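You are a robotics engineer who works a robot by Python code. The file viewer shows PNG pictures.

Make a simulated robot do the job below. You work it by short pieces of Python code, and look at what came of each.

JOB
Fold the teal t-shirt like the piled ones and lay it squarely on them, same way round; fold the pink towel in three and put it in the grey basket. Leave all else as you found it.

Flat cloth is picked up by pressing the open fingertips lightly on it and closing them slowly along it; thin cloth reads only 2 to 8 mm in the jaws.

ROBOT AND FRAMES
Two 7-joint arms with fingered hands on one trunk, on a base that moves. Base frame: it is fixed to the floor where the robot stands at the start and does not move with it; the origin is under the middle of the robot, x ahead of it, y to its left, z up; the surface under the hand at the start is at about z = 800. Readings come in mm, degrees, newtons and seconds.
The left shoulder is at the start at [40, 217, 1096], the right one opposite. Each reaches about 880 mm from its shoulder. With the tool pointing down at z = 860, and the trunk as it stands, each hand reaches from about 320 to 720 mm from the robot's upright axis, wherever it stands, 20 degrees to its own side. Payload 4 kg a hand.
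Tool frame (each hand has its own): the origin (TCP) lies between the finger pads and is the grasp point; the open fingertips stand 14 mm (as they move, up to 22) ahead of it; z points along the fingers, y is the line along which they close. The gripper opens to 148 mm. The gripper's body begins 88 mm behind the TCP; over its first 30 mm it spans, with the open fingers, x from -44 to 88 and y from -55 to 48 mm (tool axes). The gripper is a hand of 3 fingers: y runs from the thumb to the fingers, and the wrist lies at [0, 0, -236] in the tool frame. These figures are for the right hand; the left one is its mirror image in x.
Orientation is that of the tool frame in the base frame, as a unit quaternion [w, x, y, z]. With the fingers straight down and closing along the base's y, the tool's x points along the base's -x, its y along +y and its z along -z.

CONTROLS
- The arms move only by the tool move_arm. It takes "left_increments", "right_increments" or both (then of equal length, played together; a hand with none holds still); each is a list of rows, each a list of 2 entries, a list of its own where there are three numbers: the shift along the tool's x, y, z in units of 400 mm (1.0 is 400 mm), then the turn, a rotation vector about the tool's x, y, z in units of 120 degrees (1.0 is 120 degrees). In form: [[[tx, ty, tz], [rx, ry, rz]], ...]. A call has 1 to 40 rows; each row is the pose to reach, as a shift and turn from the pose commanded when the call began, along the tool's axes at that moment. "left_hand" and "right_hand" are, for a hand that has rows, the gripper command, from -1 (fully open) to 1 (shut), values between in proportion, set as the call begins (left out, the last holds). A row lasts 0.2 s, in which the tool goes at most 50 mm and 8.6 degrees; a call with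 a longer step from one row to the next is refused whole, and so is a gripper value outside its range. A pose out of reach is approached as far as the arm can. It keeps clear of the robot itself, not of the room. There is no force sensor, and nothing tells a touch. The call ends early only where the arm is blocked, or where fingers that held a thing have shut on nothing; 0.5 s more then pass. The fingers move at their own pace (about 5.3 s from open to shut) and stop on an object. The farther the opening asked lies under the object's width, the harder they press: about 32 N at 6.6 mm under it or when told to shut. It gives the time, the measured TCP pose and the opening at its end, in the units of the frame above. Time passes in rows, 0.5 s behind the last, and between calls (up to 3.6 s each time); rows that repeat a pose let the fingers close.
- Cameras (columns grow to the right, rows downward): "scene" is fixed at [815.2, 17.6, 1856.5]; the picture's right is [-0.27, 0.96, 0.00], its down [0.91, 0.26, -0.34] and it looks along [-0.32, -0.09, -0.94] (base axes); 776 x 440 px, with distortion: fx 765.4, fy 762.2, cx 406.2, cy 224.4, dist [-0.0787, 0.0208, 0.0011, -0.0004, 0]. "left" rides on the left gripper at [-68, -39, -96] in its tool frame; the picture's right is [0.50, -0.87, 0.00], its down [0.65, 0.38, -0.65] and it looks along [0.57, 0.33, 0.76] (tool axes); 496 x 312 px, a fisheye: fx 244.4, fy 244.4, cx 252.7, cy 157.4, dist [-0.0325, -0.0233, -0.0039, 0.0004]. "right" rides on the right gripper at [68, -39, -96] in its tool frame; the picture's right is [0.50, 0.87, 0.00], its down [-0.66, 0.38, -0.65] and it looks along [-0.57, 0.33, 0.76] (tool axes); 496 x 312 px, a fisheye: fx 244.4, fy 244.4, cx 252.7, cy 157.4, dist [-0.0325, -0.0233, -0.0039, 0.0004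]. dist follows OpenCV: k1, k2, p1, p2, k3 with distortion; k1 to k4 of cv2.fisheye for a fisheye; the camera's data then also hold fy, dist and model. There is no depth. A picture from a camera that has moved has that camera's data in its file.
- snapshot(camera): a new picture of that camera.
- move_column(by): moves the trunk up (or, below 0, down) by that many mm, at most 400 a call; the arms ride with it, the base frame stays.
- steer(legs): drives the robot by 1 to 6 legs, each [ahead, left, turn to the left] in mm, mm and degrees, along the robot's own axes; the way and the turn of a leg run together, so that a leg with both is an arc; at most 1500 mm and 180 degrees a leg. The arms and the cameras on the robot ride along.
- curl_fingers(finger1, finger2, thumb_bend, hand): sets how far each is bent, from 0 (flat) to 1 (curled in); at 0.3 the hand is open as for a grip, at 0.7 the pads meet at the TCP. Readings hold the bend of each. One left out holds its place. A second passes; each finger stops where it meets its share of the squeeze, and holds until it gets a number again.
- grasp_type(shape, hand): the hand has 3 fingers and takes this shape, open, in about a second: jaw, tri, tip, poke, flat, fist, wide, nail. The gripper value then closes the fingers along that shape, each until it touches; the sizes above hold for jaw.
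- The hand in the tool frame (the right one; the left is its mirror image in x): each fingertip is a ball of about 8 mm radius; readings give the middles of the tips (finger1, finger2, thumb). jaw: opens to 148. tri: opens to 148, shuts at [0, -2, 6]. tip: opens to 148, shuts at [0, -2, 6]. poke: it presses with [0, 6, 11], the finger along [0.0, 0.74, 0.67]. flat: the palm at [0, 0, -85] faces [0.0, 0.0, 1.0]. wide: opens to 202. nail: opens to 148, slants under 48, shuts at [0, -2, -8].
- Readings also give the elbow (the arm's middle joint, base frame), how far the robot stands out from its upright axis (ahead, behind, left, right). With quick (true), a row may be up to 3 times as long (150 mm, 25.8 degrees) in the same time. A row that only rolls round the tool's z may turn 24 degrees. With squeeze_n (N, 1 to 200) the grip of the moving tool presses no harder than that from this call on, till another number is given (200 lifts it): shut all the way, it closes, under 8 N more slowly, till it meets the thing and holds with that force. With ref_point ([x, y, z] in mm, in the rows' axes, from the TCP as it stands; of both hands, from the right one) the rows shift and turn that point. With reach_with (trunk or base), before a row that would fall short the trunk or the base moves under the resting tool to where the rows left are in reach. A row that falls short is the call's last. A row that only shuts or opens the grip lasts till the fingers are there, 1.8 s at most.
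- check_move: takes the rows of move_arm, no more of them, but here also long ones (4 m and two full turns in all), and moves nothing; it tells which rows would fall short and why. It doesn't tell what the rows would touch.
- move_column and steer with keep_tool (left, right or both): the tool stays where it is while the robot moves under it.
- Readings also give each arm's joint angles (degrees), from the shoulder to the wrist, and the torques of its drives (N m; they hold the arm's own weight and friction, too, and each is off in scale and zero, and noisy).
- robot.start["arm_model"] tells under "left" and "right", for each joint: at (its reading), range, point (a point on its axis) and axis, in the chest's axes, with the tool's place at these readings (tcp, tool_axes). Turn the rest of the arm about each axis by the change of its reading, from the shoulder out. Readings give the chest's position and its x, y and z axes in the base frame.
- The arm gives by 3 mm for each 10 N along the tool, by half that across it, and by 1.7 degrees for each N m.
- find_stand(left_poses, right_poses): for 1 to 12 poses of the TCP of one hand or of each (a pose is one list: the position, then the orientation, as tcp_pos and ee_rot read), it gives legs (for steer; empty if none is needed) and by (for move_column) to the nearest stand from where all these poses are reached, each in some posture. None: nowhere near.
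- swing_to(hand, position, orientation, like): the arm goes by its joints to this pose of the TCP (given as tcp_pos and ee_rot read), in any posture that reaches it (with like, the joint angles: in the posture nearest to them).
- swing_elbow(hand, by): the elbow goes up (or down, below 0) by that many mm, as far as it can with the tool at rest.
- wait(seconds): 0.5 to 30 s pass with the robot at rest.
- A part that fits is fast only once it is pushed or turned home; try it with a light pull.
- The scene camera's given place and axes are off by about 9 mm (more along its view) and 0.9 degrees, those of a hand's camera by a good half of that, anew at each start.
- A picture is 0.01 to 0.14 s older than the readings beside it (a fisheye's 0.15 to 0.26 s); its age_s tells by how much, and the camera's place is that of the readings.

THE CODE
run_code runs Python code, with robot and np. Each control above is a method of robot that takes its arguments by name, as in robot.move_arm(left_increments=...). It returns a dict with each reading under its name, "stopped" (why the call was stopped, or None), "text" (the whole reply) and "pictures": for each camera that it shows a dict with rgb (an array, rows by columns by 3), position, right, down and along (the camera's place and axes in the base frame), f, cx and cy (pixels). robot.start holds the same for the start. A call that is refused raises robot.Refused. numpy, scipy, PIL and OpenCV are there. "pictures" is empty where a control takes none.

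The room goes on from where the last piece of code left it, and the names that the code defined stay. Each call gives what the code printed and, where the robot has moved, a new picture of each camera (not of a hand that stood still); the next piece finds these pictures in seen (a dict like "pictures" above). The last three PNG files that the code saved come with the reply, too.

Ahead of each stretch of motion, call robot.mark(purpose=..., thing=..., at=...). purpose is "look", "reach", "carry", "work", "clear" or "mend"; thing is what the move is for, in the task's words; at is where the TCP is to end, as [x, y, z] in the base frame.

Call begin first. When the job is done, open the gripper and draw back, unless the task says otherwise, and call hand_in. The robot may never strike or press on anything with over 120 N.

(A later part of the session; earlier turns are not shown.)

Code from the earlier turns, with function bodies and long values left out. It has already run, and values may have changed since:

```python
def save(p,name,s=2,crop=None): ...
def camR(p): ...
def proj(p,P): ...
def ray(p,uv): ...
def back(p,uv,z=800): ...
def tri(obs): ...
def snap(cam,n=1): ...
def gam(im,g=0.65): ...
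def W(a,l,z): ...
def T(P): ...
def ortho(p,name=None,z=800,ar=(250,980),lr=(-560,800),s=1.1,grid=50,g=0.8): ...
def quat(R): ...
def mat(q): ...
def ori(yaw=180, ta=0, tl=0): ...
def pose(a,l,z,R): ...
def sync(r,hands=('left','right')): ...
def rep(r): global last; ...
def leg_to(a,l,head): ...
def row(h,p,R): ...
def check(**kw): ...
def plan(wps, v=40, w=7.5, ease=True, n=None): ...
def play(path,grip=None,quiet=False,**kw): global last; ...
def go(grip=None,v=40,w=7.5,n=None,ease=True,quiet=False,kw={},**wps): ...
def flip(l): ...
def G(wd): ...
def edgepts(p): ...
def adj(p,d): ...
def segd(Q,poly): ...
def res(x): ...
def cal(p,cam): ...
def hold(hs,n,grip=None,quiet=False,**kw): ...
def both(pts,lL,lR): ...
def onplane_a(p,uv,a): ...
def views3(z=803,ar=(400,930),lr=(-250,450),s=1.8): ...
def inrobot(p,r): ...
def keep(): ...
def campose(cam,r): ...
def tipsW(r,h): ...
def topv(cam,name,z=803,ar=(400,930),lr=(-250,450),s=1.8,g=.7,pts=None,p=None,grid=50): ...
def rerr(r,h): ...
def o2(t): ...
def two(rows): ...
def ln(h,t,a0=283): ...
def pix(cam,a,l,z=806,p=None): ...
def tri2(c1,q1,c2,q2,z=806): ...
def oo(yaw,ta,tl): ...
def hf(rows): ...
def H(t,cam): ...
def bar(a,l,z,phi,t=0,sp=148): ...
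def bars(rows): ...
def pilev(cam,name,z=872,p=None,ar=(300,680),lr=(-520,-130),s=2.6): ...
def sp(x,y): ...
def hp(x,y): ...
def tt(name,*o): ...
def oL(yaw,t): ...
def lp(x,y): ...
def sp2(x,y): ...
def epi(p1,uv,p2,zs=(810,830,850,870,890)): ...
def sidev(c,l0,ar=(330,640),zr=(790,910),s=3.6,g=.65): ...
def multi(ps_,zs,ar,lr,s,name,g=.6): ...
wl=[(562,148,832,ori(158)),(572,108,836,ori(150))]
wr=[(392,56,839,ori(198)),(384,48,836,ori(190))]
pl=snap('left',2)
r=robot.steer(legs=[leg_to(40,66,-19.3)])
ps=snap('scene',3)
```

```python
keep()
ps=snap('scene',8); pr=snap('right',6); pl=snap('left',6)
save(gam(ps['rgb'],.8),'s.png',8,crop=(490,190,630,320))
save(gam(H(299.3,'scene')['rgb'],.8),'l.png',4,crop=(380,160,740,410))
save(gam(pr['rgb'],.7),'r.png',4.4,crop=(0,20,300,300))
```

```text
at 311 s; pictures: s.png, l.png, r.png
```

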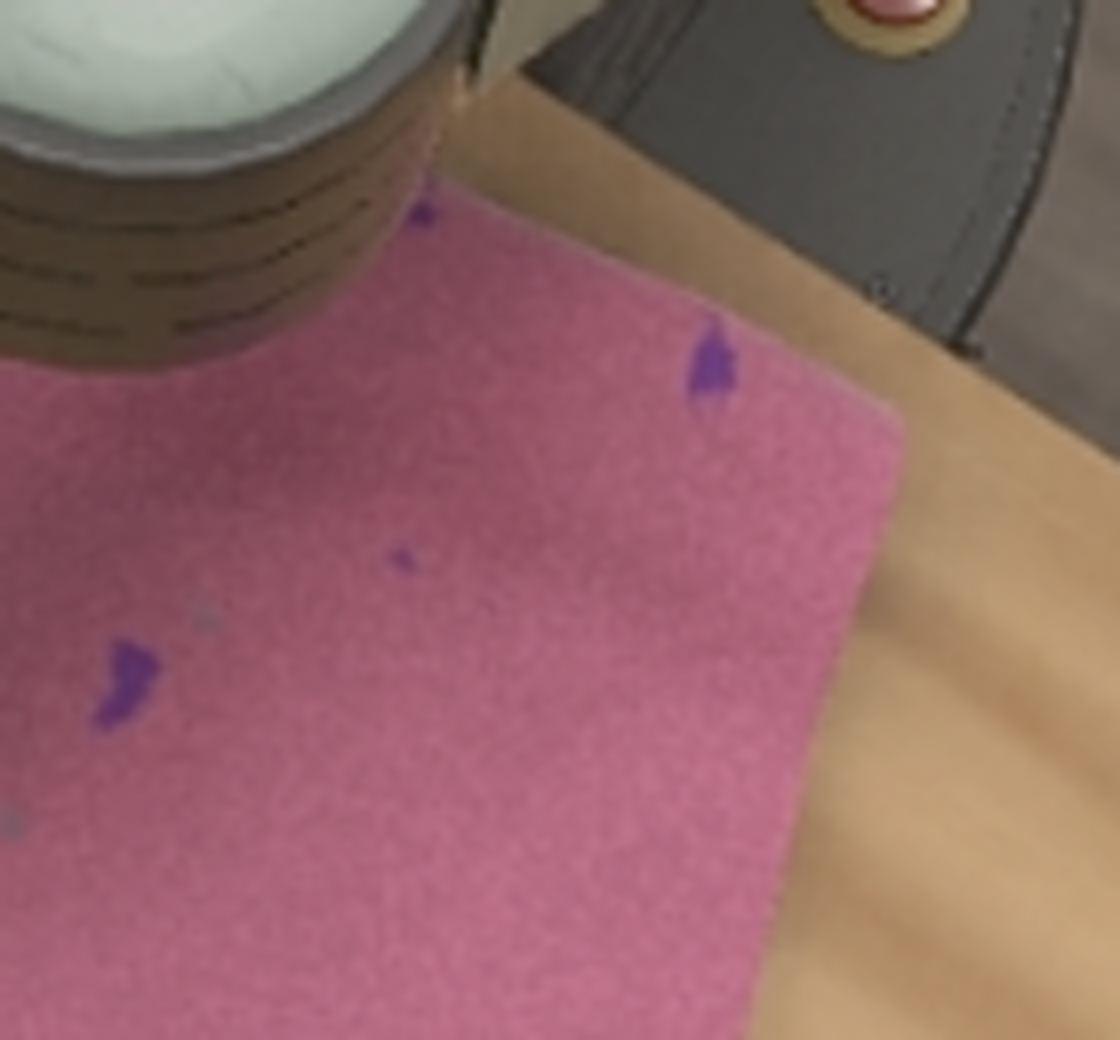

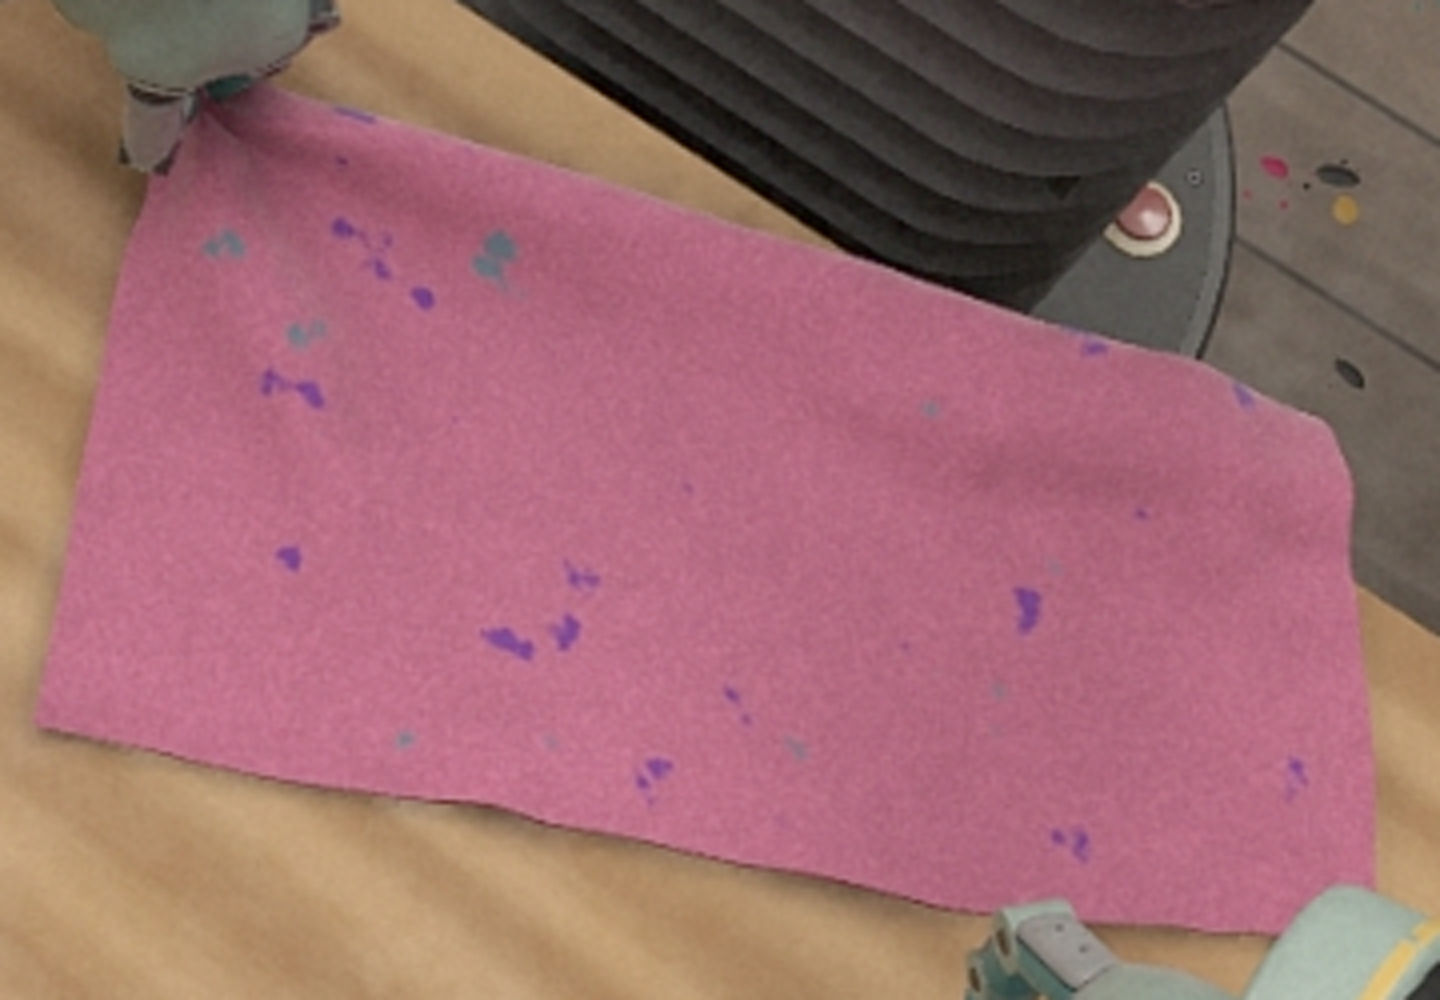

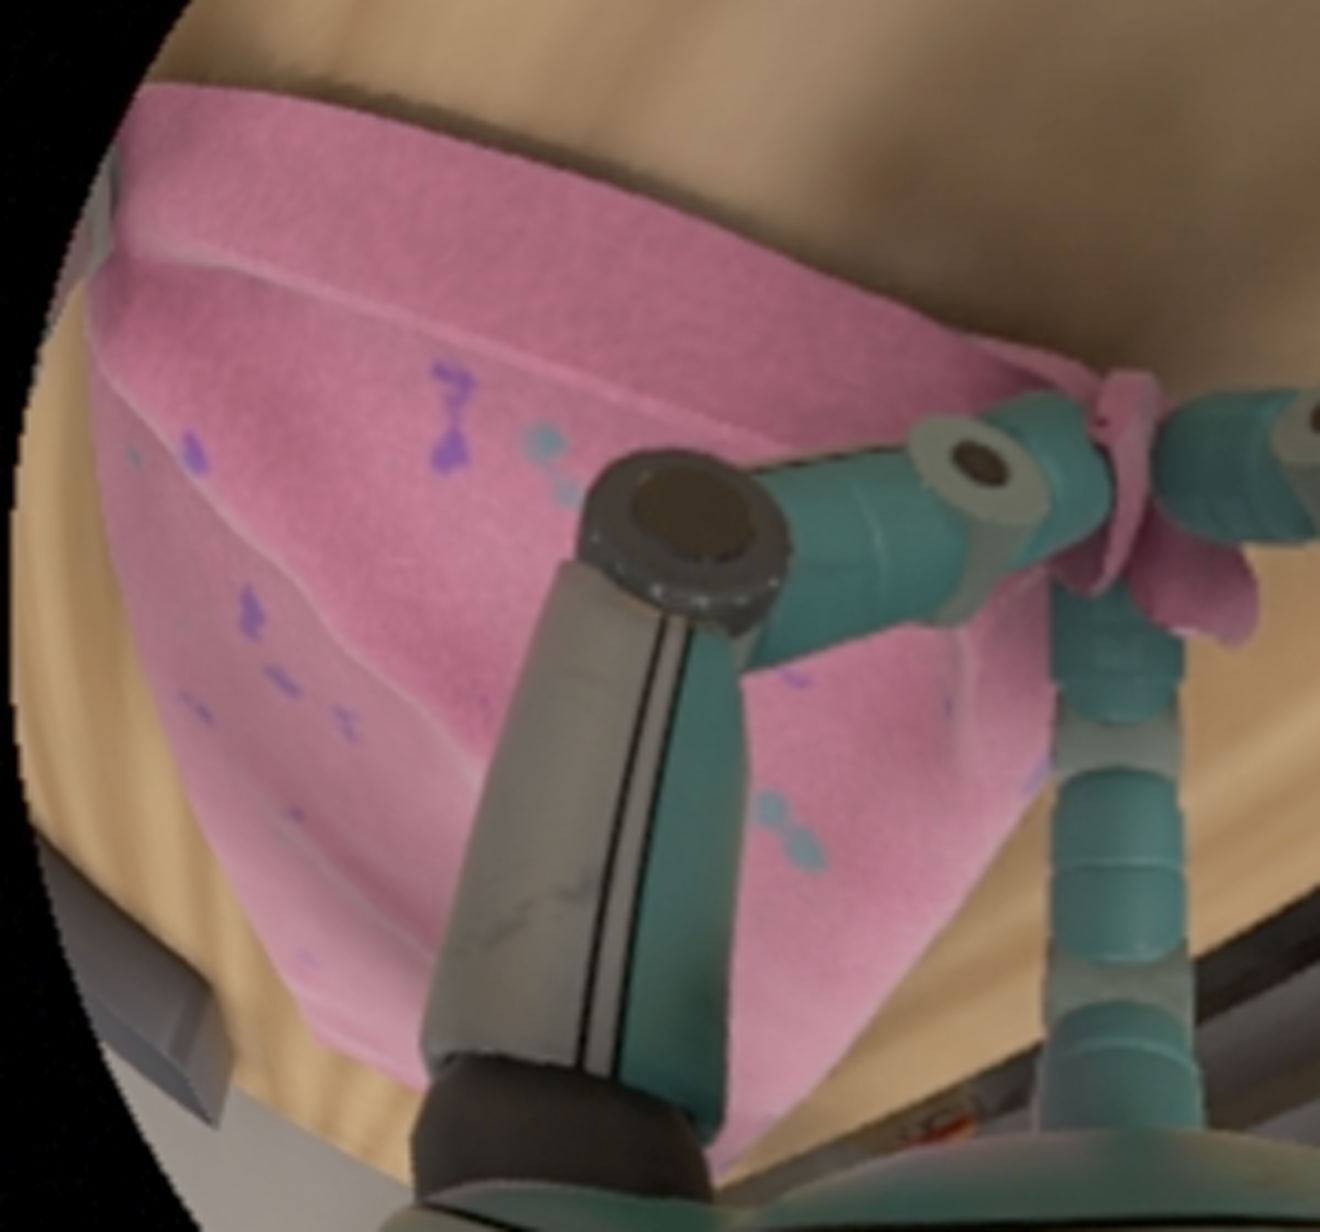

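```python
def pair(a,l,z,phi,lean,sp=198,yl=136,yr=165,tl=0):
    d=np.array([np.cos(np.radians(phi)),np.sin(np.radians(phi))])*sp/2
    return (a+d[0],l+d[1],z,ori(phi+yl,lean,tl)),(a-d[0],l-d[1],z,ori(phi+yr,lean,-tl))
def pairs(*ws,**k):
    q=[pair(*w,**k) for w in ws]; return dict(left=[x[0] for x in q],right=[x[1] for x in q])
P=pairs((535,-25,950,34,8),(635,35,1120,64,30),(755,65,1275,90,52))
r0=check(**P)
if r0['text'].startswith('every'):
    robot.mark(purpose="work",thing="pink towel",at=W(755,65,1275).round().tolist())
    r=go(**P,v=36,w=7.5)
```

```text
every row is in reach
left fingertips at the last pose, as now bent (base frame): [[764.0, -93.0, 1261.0], [768.0, -110.0, 1273.0], [775.0, -94.0, 1274.0]]
right fingertips at the last pose, as now bent (base frame): [[705.0, -293.0, 1278.0], [696.0, -282.0, 1263.0], [708.0, -275.0, 1274.0]]
t 315.5 stopped None base [56.8, 49.6, -19.1] chest z 1094.5
  left [ 755.1  163.9 1274.4] err [ 0.1 -0.1 -0.6] 0.2 w 2.2 bend [0.68, 0.68, 0.7] tips [[752.0, 167.0, 1260.0], [759.0, 151.0, 1271.0], [762.0, 167.0, 1273.0]]
     j [119.2, 12.3, -78.0, 56.8, -143.0, 100.0, 58.4] tq [20.37, -0.66, 4.36, -1.44, -0.97, -0.59, 0.12] elb [ 393.  333. 1278.]
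  right [ 754.4  -33.8 1275.5] err [-0.6  0.2  0.5] 0.3 w 10.9 bend [0.7, 0.69, 0.68] tips [[760.0, -44.0, 1275.0], [749.0, -33.0, 1263.0], [760.0, -26.0, 1274.0]]
     j [133.4, 11.6, -111.6, 57.3, -106.9, 78.0, -50.6] tq [26.79, 1.87, 4.52, -6.11, -0.77, -0.49, -0.14] elb [ 353. -196. 1337.]
at 316 s; pictures: scene, right, left
```

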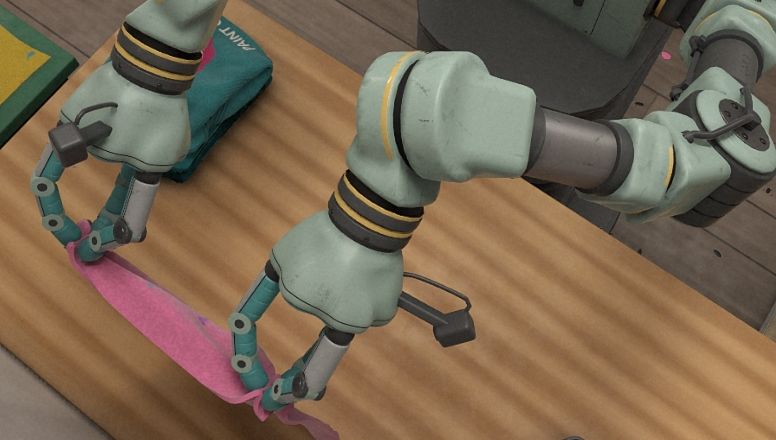

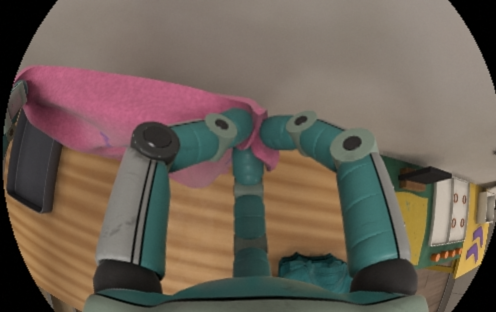

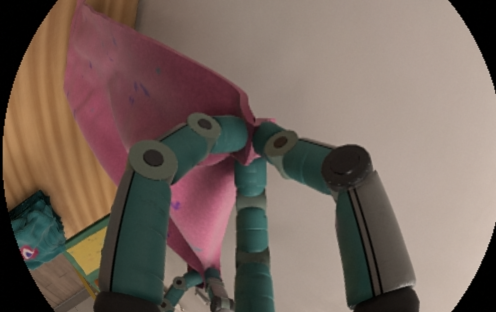

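```python
keep()
ps=snap('scene',4); pr=snap('right',4); pl=snap('left',4)
save(gam(pl['rgb'],.6),'l.png',4.2,crop=(20,0,300,312))
save(gam(pr['rgb'],.6),'r.png',4.4,crop=(0,40,300,240))
save(gam(ps['rgb'],.8),'s.png',4,crop=(50,200,370,440))
```

```text
at 322 s; pictures: l.png, r.png, s.png
```

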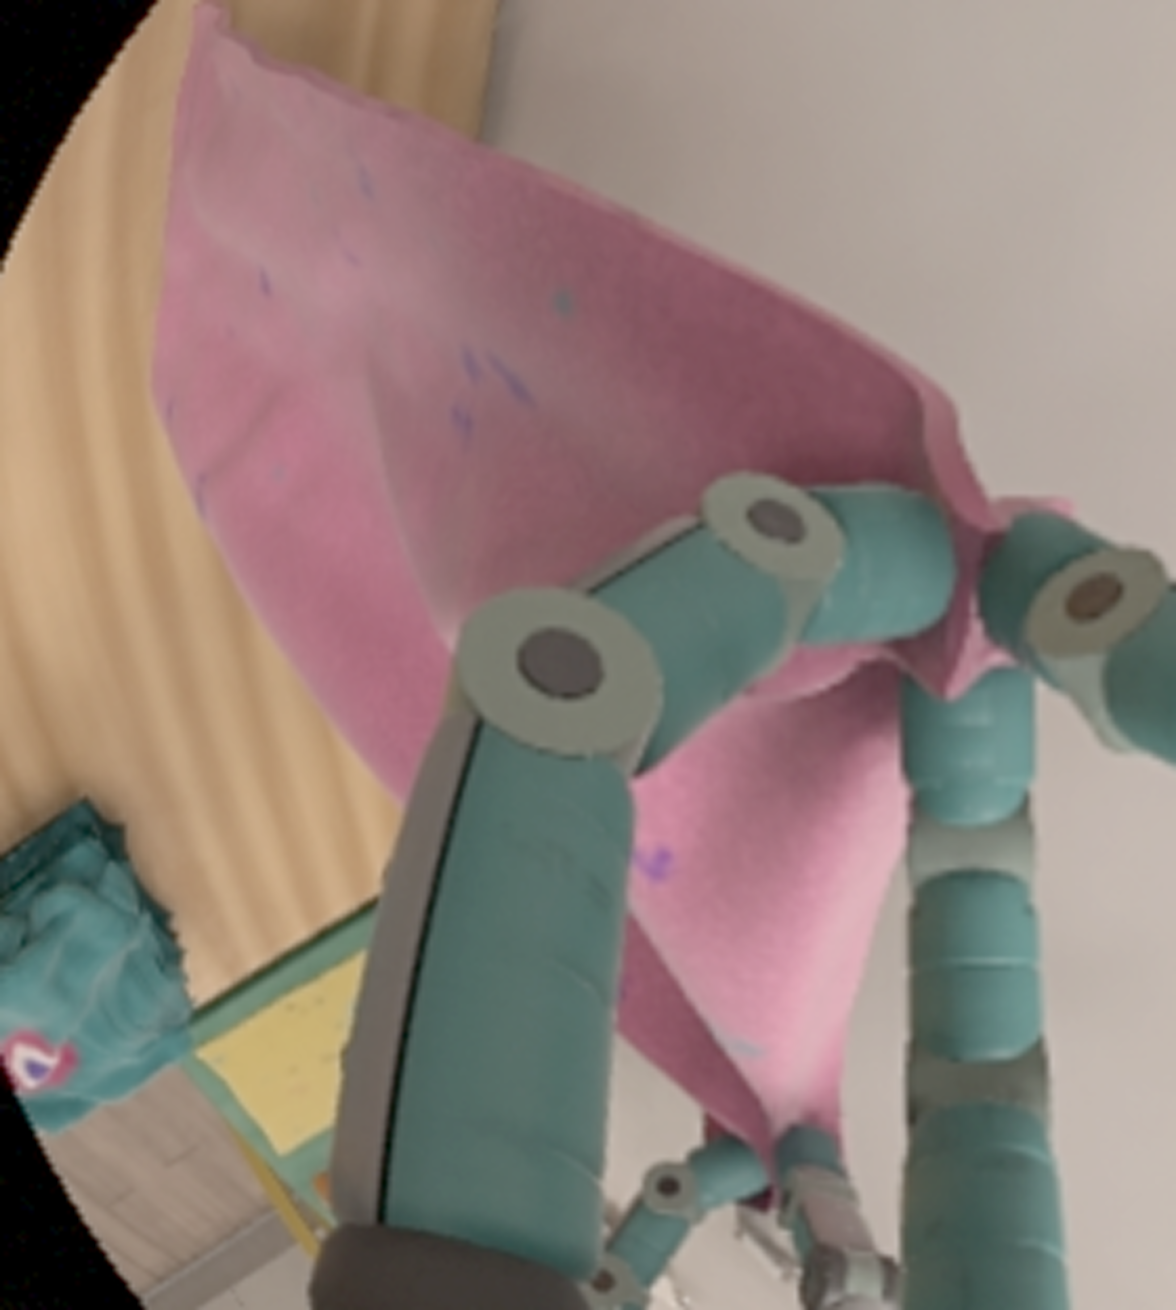

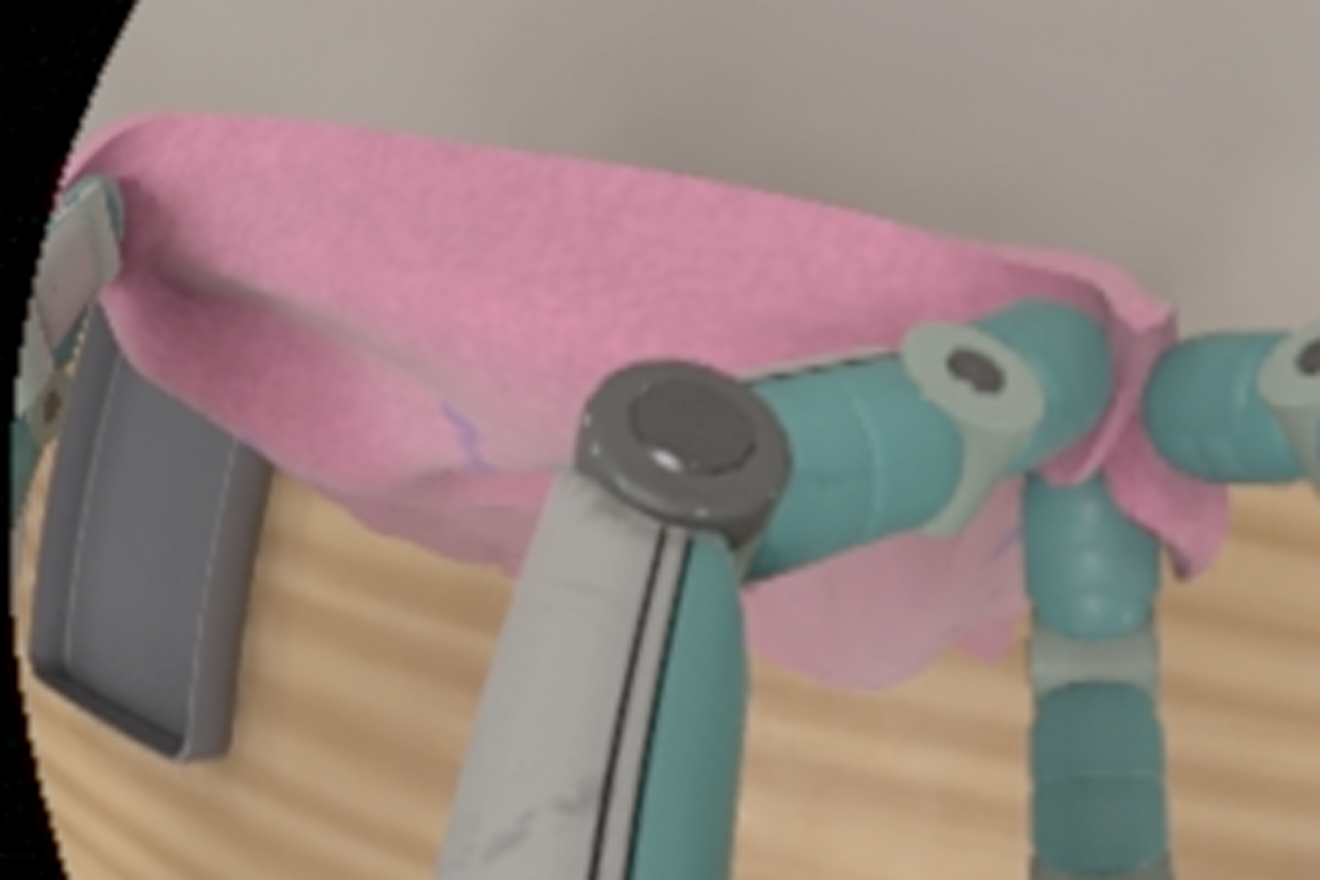

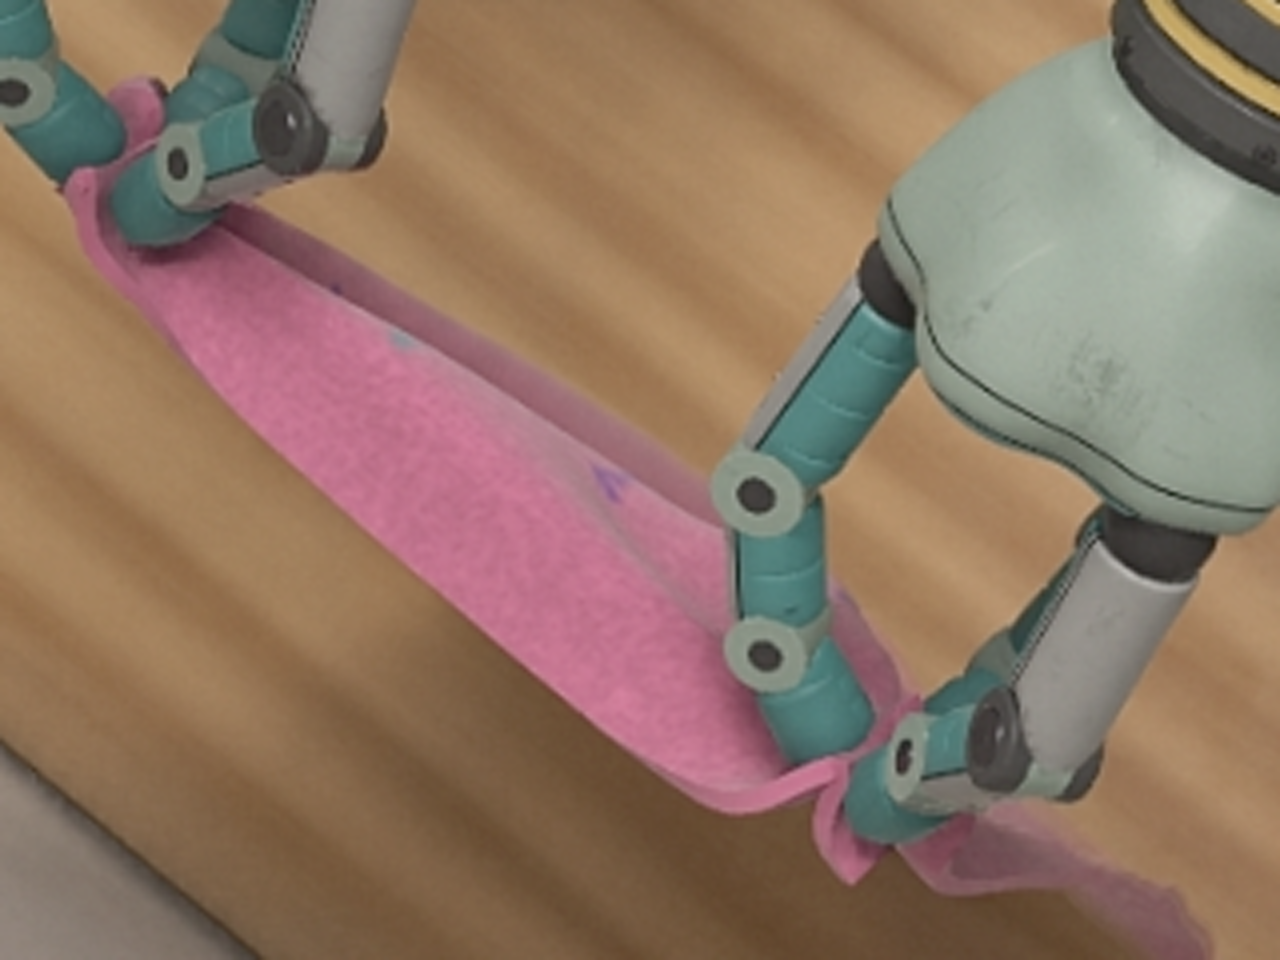

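```python
cl=cal(pl,'left'); cr=cal(pr,'right'); cs=cal(ps,'scene')
tt('left bottom',(cl,np.array([70,1.2])),(cs,np.array([352.,437])))
tt('bend',(cl,np.array([56.2,91.7])),(cr,np.array([197.7,196.8])))
for z in (830,850,870):
    print(z,T(back(cr,np.array([[228,190.],[197.7,196.8],[172,187],[117,170],[85,160]]),z)).round(0).tolist())
    print(z,T(back(cl,np.array([[70,1.2],[56.2,91.7]]),z)).round(0).tolist())
save(gam(snap('right',10)['rgb'],.9),'r.png',12,crop=(160,140,250,210))
print(T(np.array(cl['position'])),T(np.array(cr['position'])))
```

```text
left bottom [739. 207. 942.] [[-0.0, 3.9], [5.3, 2.7]]
bend [728.  -0. 788.] [[-1.3, 0.9], [-0.1, -1.6]]
830 [[752.0, -69.0, 830.0], [724.0, -2.0, 830.0], [735.0, 61.0, 830.0], [747.0, 206.0, 830.0], [752.0, 305.0, 830.0]]
830 [[757.0, 206.0, 830.0], [728.0, 19.0, 830.0]]
850 [[751.0, -67.0, 850.0], [724.0, -2.0, 850.0], [735.0, 58.0, 850.0], [746.0, 198.0, 850.0], [751.0, 294.0, 850.0]]
850 [[753.0, 208.0, 850.0], [726.0, 28.0, 850.0]]
870 [[750.0, -65.0, 870.0], [724.0, -3.0, 870.0], [735.0, 56.0, 870.0], [745.0, 190.0, 870.0], [750.0, 283.0, 870.0]]
870 [[750.0, 209.0, 870.0], [723.0, 37.0, 870.0]]
[ 675.60967147  237.07820977 1317.12563559] [ 723.10242524  -13.09026448 1395.06708933]
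at 322 s; pictures: r.png
```

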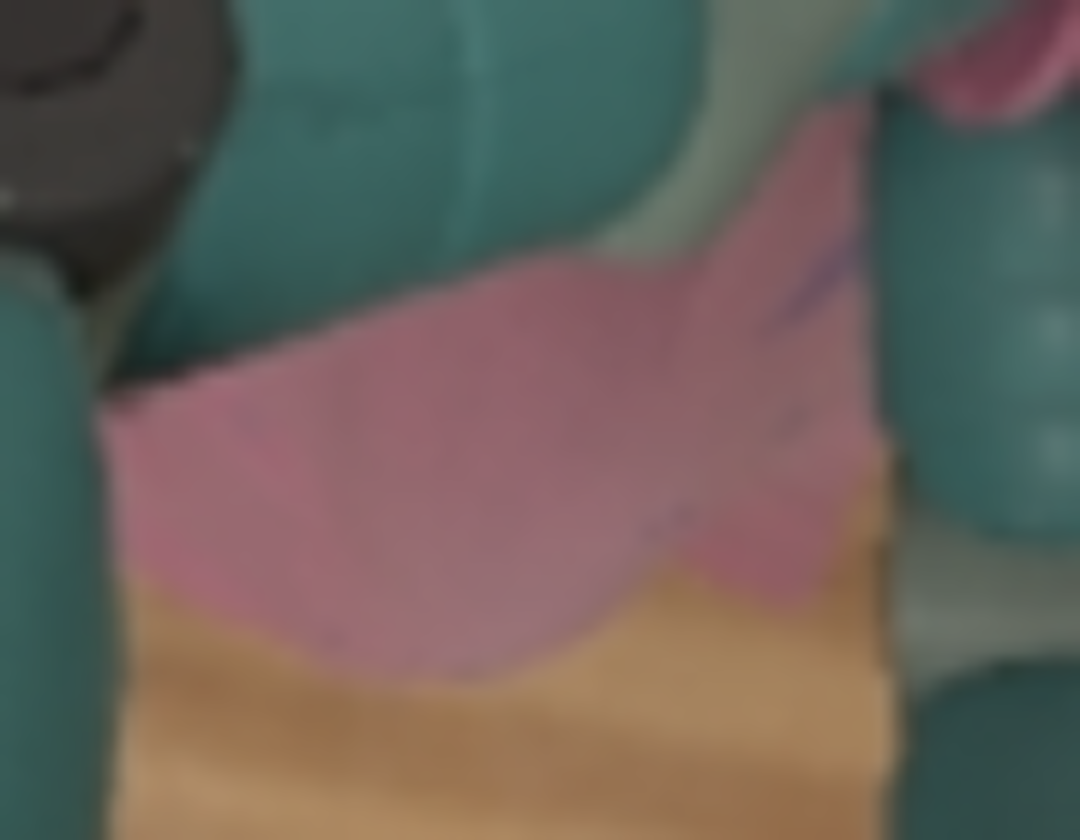

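```python
P=pairs((725,65,1232,90,50),(572,65,1088,90,38),(445,65,970,90,24),(405,65,938,90,18))
r0=check(**P)
if r0['text'].startswith('every'):
    robot.mark(purpose="work",thing="pink towel",at=W(405,65,938).round().tolist())
    r=go(**P,v=[28,34,34,26])
    ps=snap('scene',3)
    topv('scene','s.png',z=805,ar=(300,800),lr=(-200,330),s=2.1,p=ps,g=.8)
```

```text
every row is in reach
left fingertips at the last pose, as now bent (base frame): [[428.0, 27.0, 928.0], [434.0, 8.0, 933.0], [443.0, 22.0, 933.0]]
right fingertips at the last pose, as now bent (base frame): [[371.0, -177.0, 935.0], [361.0, -162.0, 931.0], [377.0, -159.0, 934.0]]
t 326.6 stopped None base [56.8, 49.6, -19.1] chest z 1094.0
  left [405.2 164.4 937.2] err [ 0.2  0.4 -0.8] 0.4 w 2.2 bend [0.67, 0.68, 0.7] tips [[395.0, 168.0, 927.0], [407.0, 151.0, 932.0], [410.0, 168.0, 932.0]]
     j [94.4, 28.0, -77.4, 140.9, -139.4, 129.0, 110.5] tq [16.6, -1.94, 5.38, -1.99, -0.18, -0.1, 0.02] elb [ 414.  429. 1127.]
  right [404.1 -34.2 937.8] err [-0.9 -0.2 -0.2] 0.2 w 10.7 bend [0.7, 0.69, 0.68] tips [[408.0, -45.0, 935.0], [392.0, -34.0, 930.0], [407.0, -25.0, 935.0]]
     j [125.2, 25.7, -112.2, 141.5, -114.9, 82.0, 14.7] tq [19.23, -0.96, 4.88, -3.86, -0.24, 0.06, -0.23] elb [ 366. -284. 1282.]
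at 327 s; pictures: scene, right, left, s.png
```

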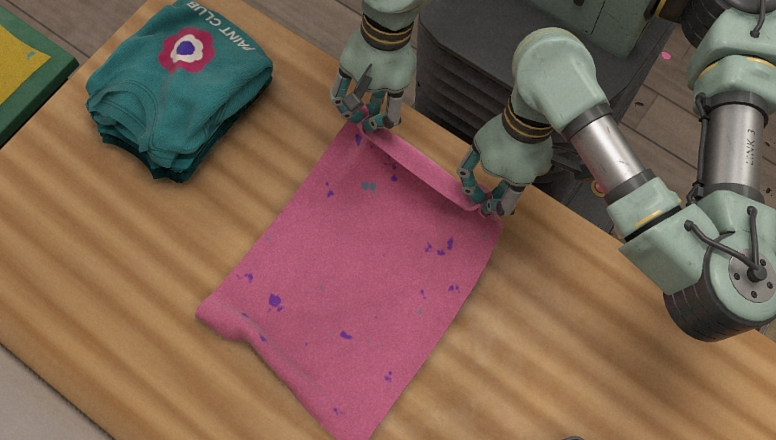

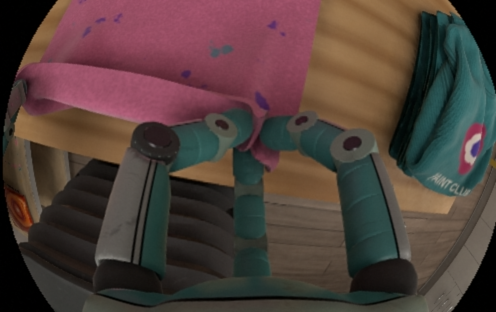

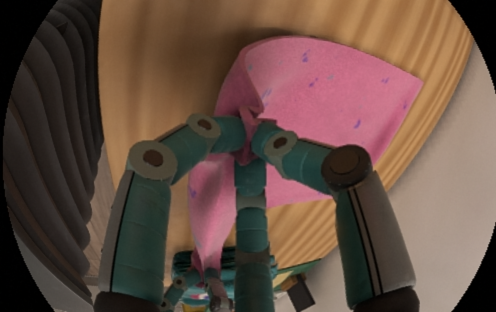

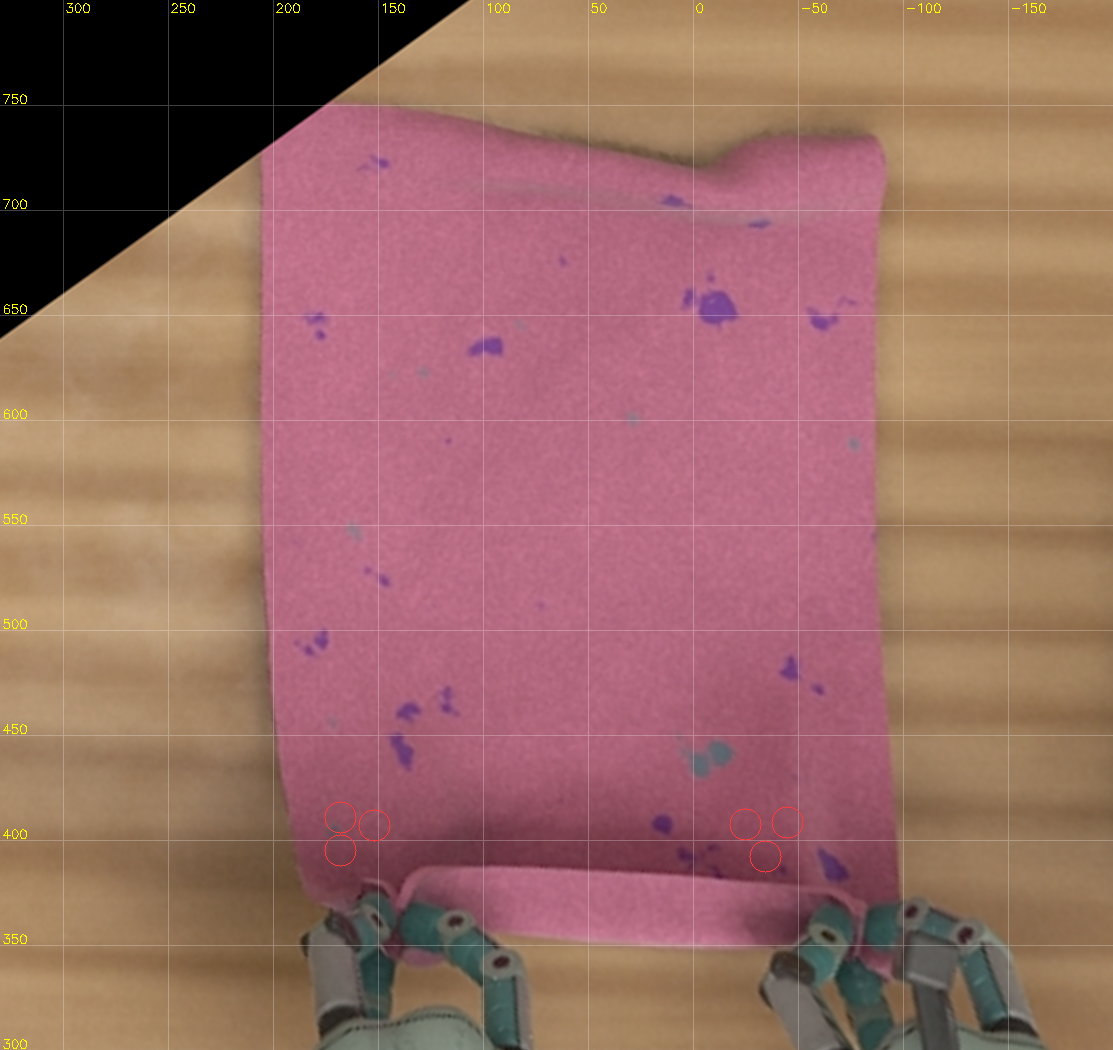

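```python
keep()
ps=snap('scene',6); pl=snap('left',6)
save(gam(ps['rgb'],.8),'s.png',6.5,crop=(180,260,380,440))
save(gam(pl['rgb'],.7),'l.png',5.5,crop=(200,20,440,230))
print(T(back(cal(pl,'left'),np.array([[423.,80]]),804)))
```

```text
[747.3545926  210.93457937 804.        ]
at 327 s; pictures: s.png, l.png
```

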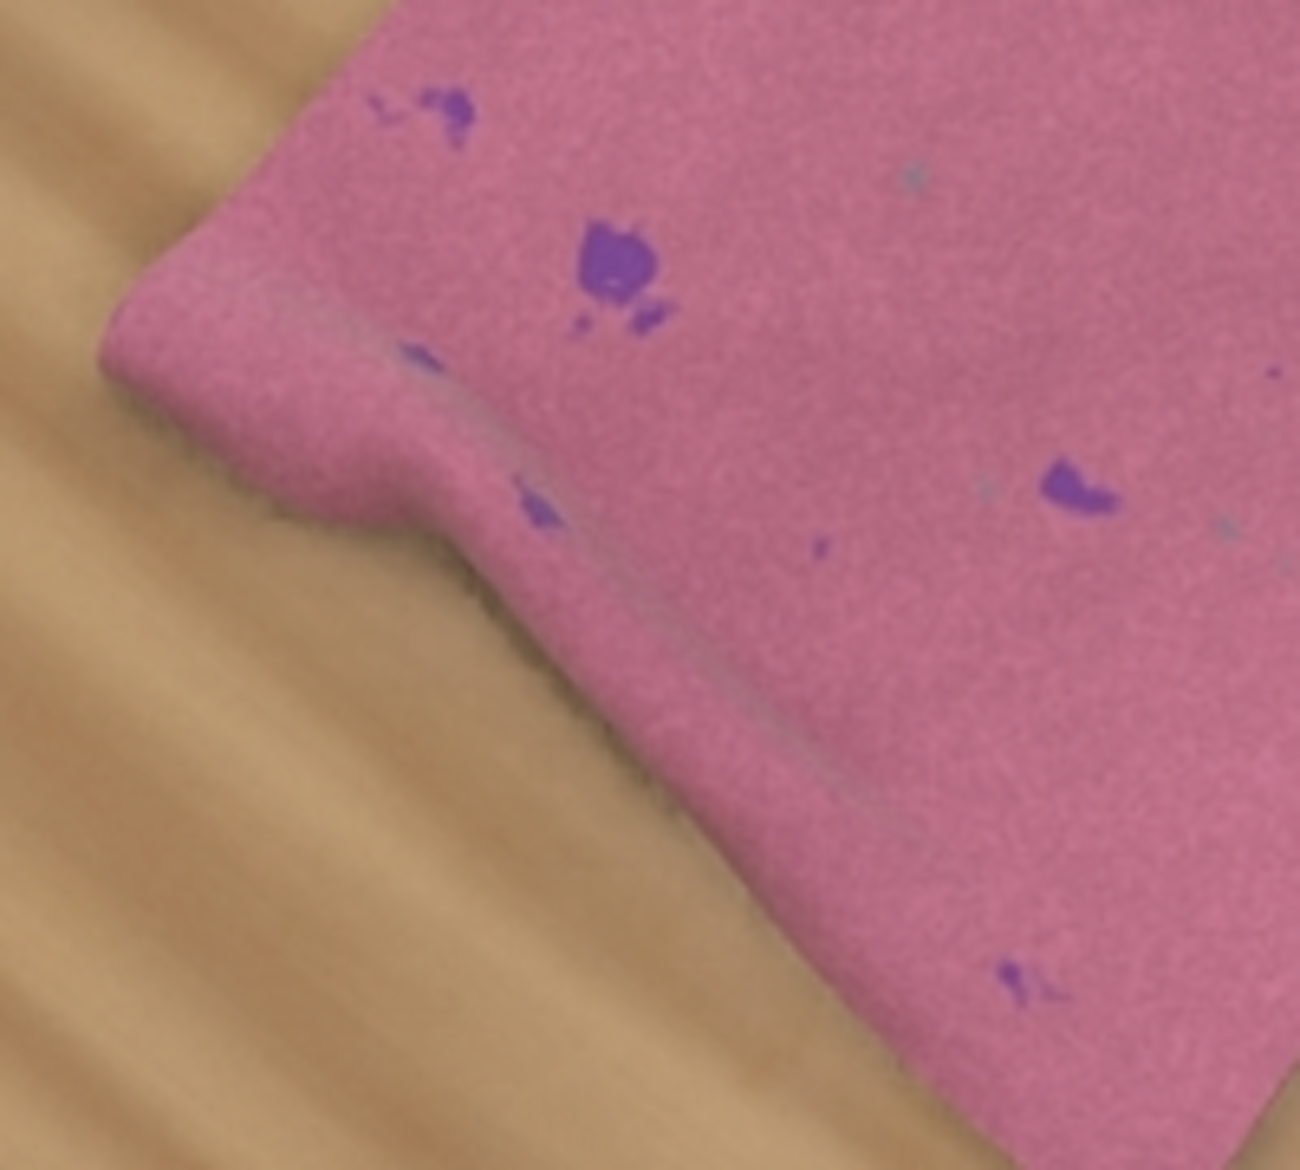

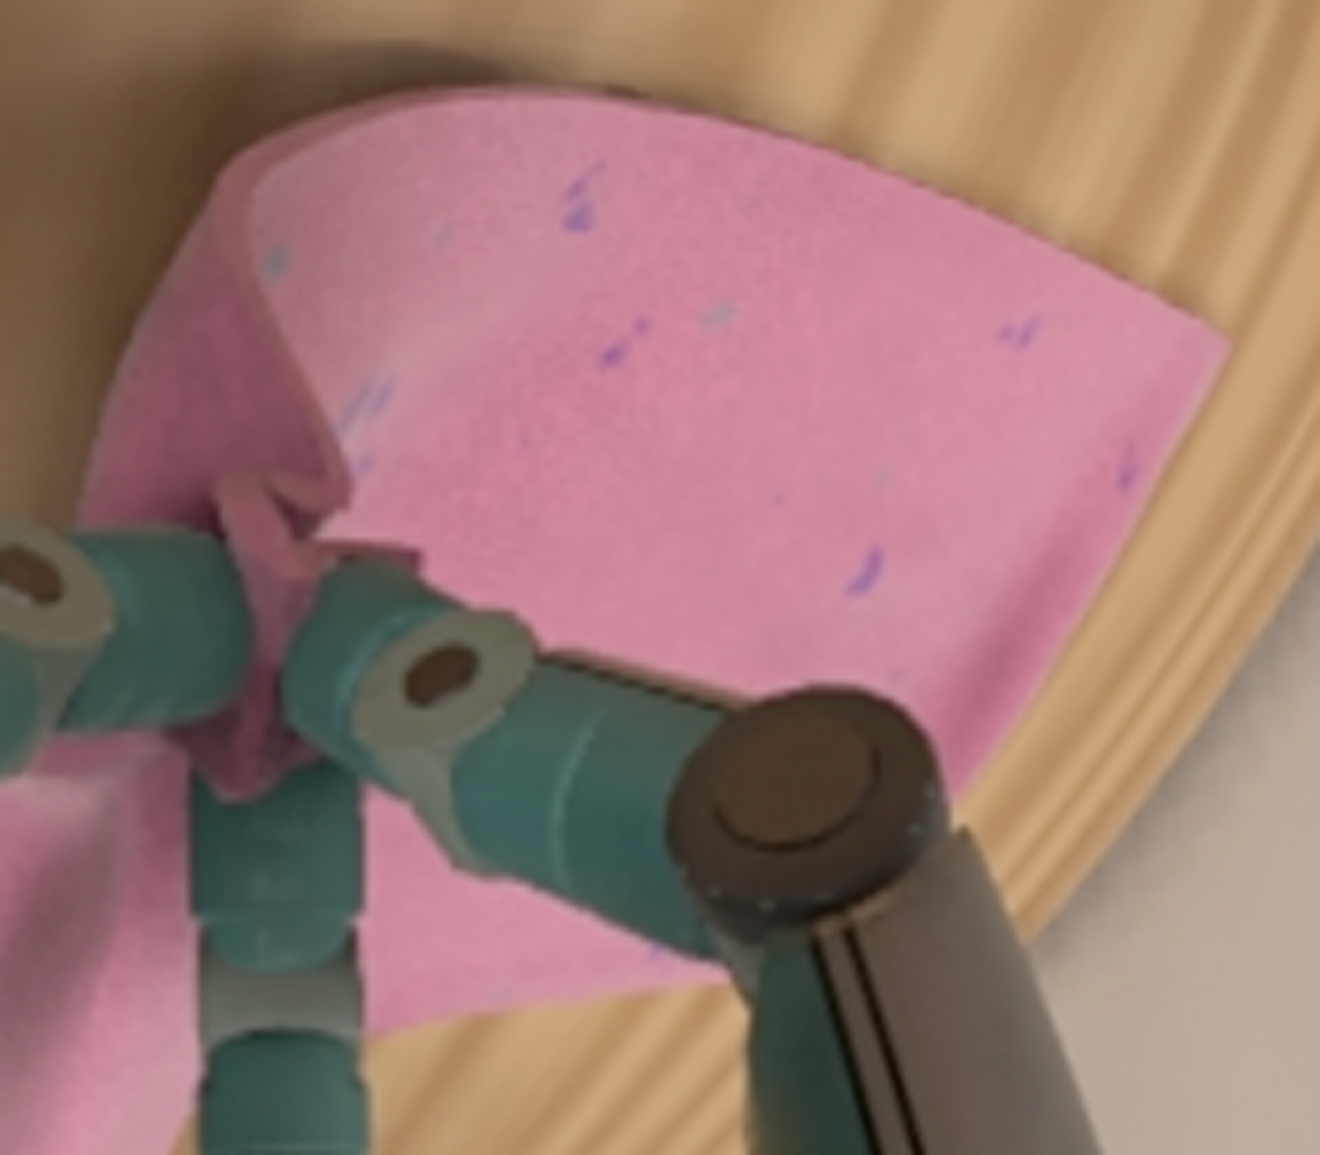

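```python
robot.mark(purpose="work",thing="pink towel",at=W(335,65,938).round().tolist())
r=robot.steer(legs=[leg_to(-33,65,-19.3)]); sync(r); rep(r); print(T(np.r_[r['robot x, y, heading'][:2],0]))
ps=snap('scene',4)
topv('scene','s.png',z=805,ar=(280,780),lr=(-200,330),s=2.1,p=ps,g=.8)
```

```text
t 328.4 stopped None base [-7.9, 71.2, -19.4] chest z 1093.9
  left [336.7 162.1 937.5] err [0. 0. 0.] 0.0 w 2.2 bend [0.67, 0.68, 0.7] tips [[326.0, 165.0, 927.0], [338.0, 149.0, 933.0], [342.0, 166.0, 933.0]]
     j [94.4, 27.9, -77.4, 140.7, -139.3, 129.0, 110.4] tq [15.8, -1.19, 5.16, -1.83, -0.23, -0.06, 0.1] elb [ 345.  427. 1127.]
  right [334.5 -35.8 937.3] err [0. 0. 0.] 0.0 w 10.7 bend [0.7, 0.69, 0.68] tips [[339.0, -46.0, 934.0], [323.0, -36.0, 929.0], [338.0, -27.0, 934.0]]
     j [125.2, 25.8, -112.2, 141.4, -114.9, 81.9, 14.6] tq [19.62, 0.06, 5.42, -3.65, -0.17, 0.09, -0.14] elb [ 295. -286. 1282.]
[-30.98865228  64.58756405   0.        ]
at 328 s; pictures: scene, right, left, s.png
```

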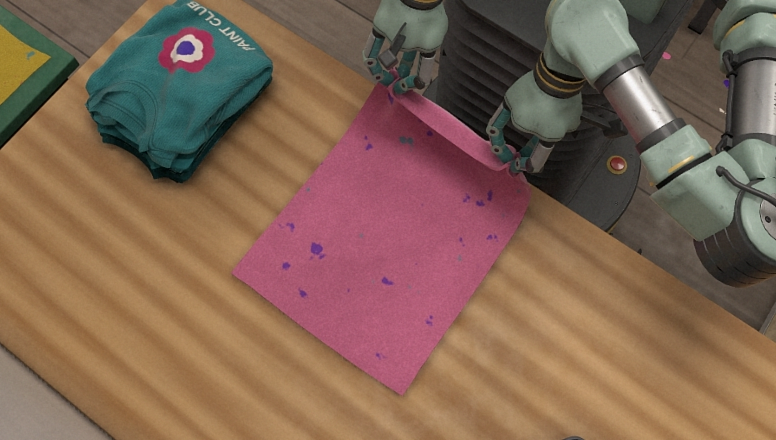

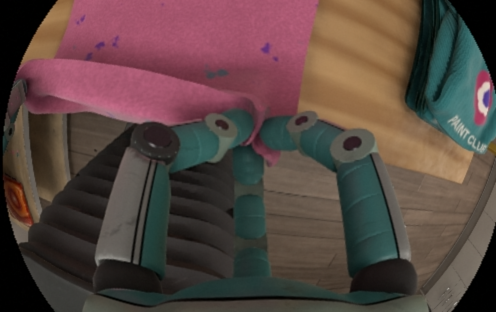

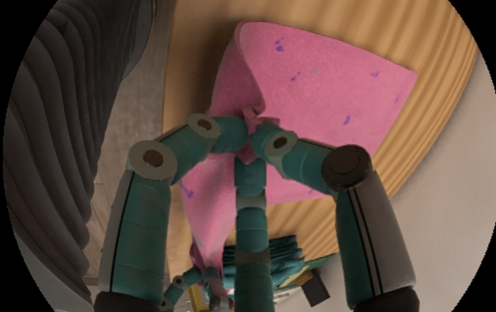

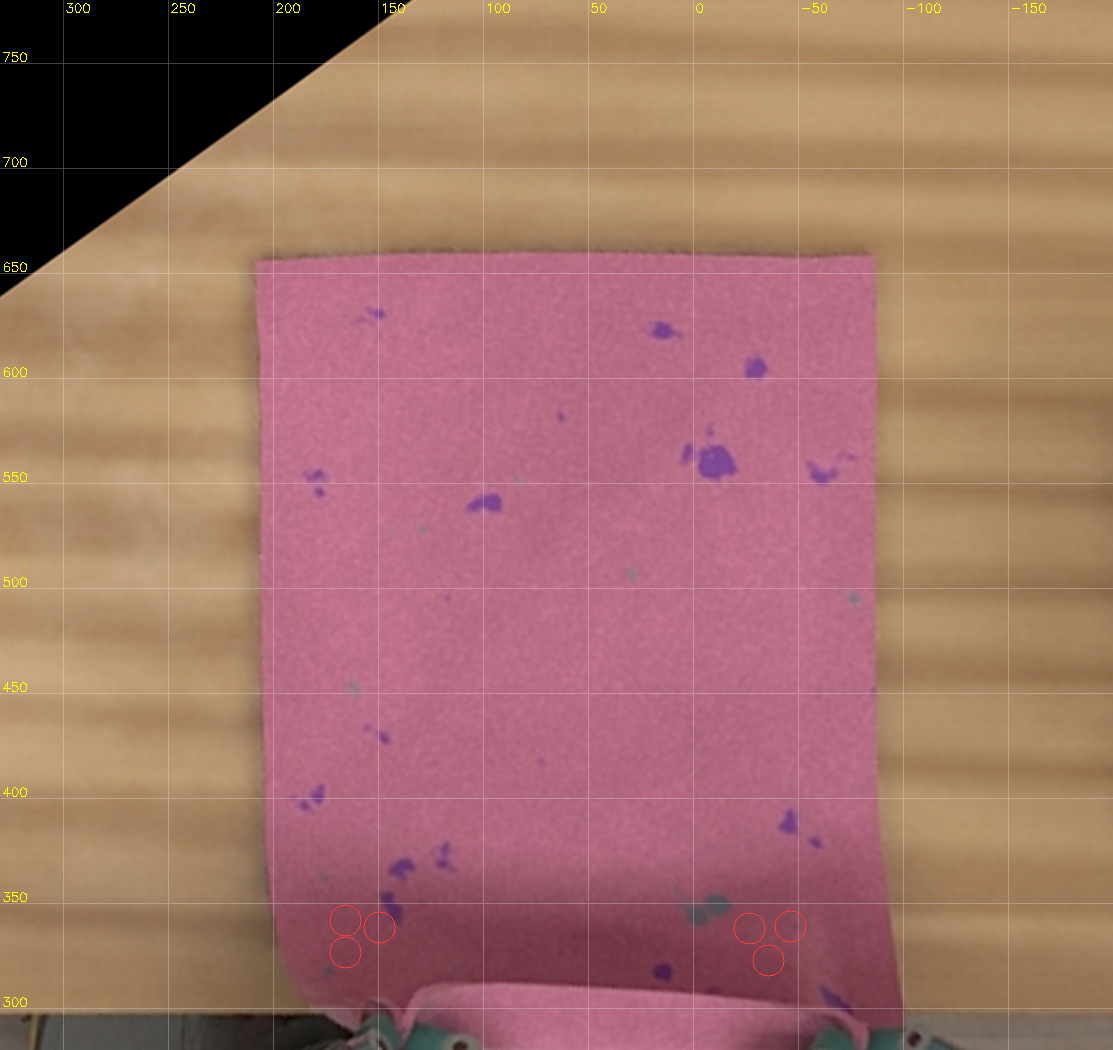

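```python
keep()
P=pairs((350,61,928,90,12),(388,60,903,90,2),(420,60,866,90,-6),(436,60,836,90,-8),sp=200)
r0=check(**P)
if r0['text'].startswith('every'):
    robot.mark(purpose="work",thing="pink towel",at=W(436,60,836).round().tolist())
    r=go(**P,v=[16,18,18,14],w=6)
    ps=snap('scene',4)
    topv('scene','s.png',z=812,ar=(280,700),lr=(-200,330),s=2.3,p=ps,g=.8)
    save(gam(snap('left',3)['rgb'],.7),'l.png',2.4)
```

```text
every row is in reach
left fingertips at the last pose, as now bent (base frame): [[452.0, 14.0, 832.0], [459.0, -5.0, 832.0], [467.0, 10.0, 830.0]]
right fingertips at the last pose, as now bent (base frame): [[397.0, -192.0, 832.0], [385.0, -178.0, 834.0], [403.0, -174.0, 832.0]]
t 330.9 stopped None base [-7.8, 71.2, -19.4] chest z 1094.0
  left [435.9 159.8 836.3] err [-0.1 -0.2  0.3] 0.4 w 2.3 bend [0.67, 0.68, 0.7] tips [[422.0, 163.0, 832.0], [435.0, 147.0, 831.0], [438.0, 163.0, 830.0]]
     j [83.5, 26.2, -84.5, 98.9, -127.6, 117.4, 79.3] tq [18.9, -0.9, 6.09, -0.54, -0.13, -0.03, 0.05] elb [ 349.  416. 1059.]
  right [435.5 -40.3 836.3] err [-0.5 -0.3  0.3] 0.3 w 10.5 bend [0.7, 0.68, 0.68] tips [[438.0, -50.0, 833.0], [421.0, -40.0, 834.0], [437.0, -31.0, 832.0]]
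     j [106.6, 23.2, -119.0, 99.5, -93.3, 81.6, -31.7] tq [26.12, 0.05, 5.95, -2.85, -0.09, 0.16, -0.14] elb [ 345. -271. 1179.]
at 331 s; pictures: scene, right, left, s.png, l.png
```

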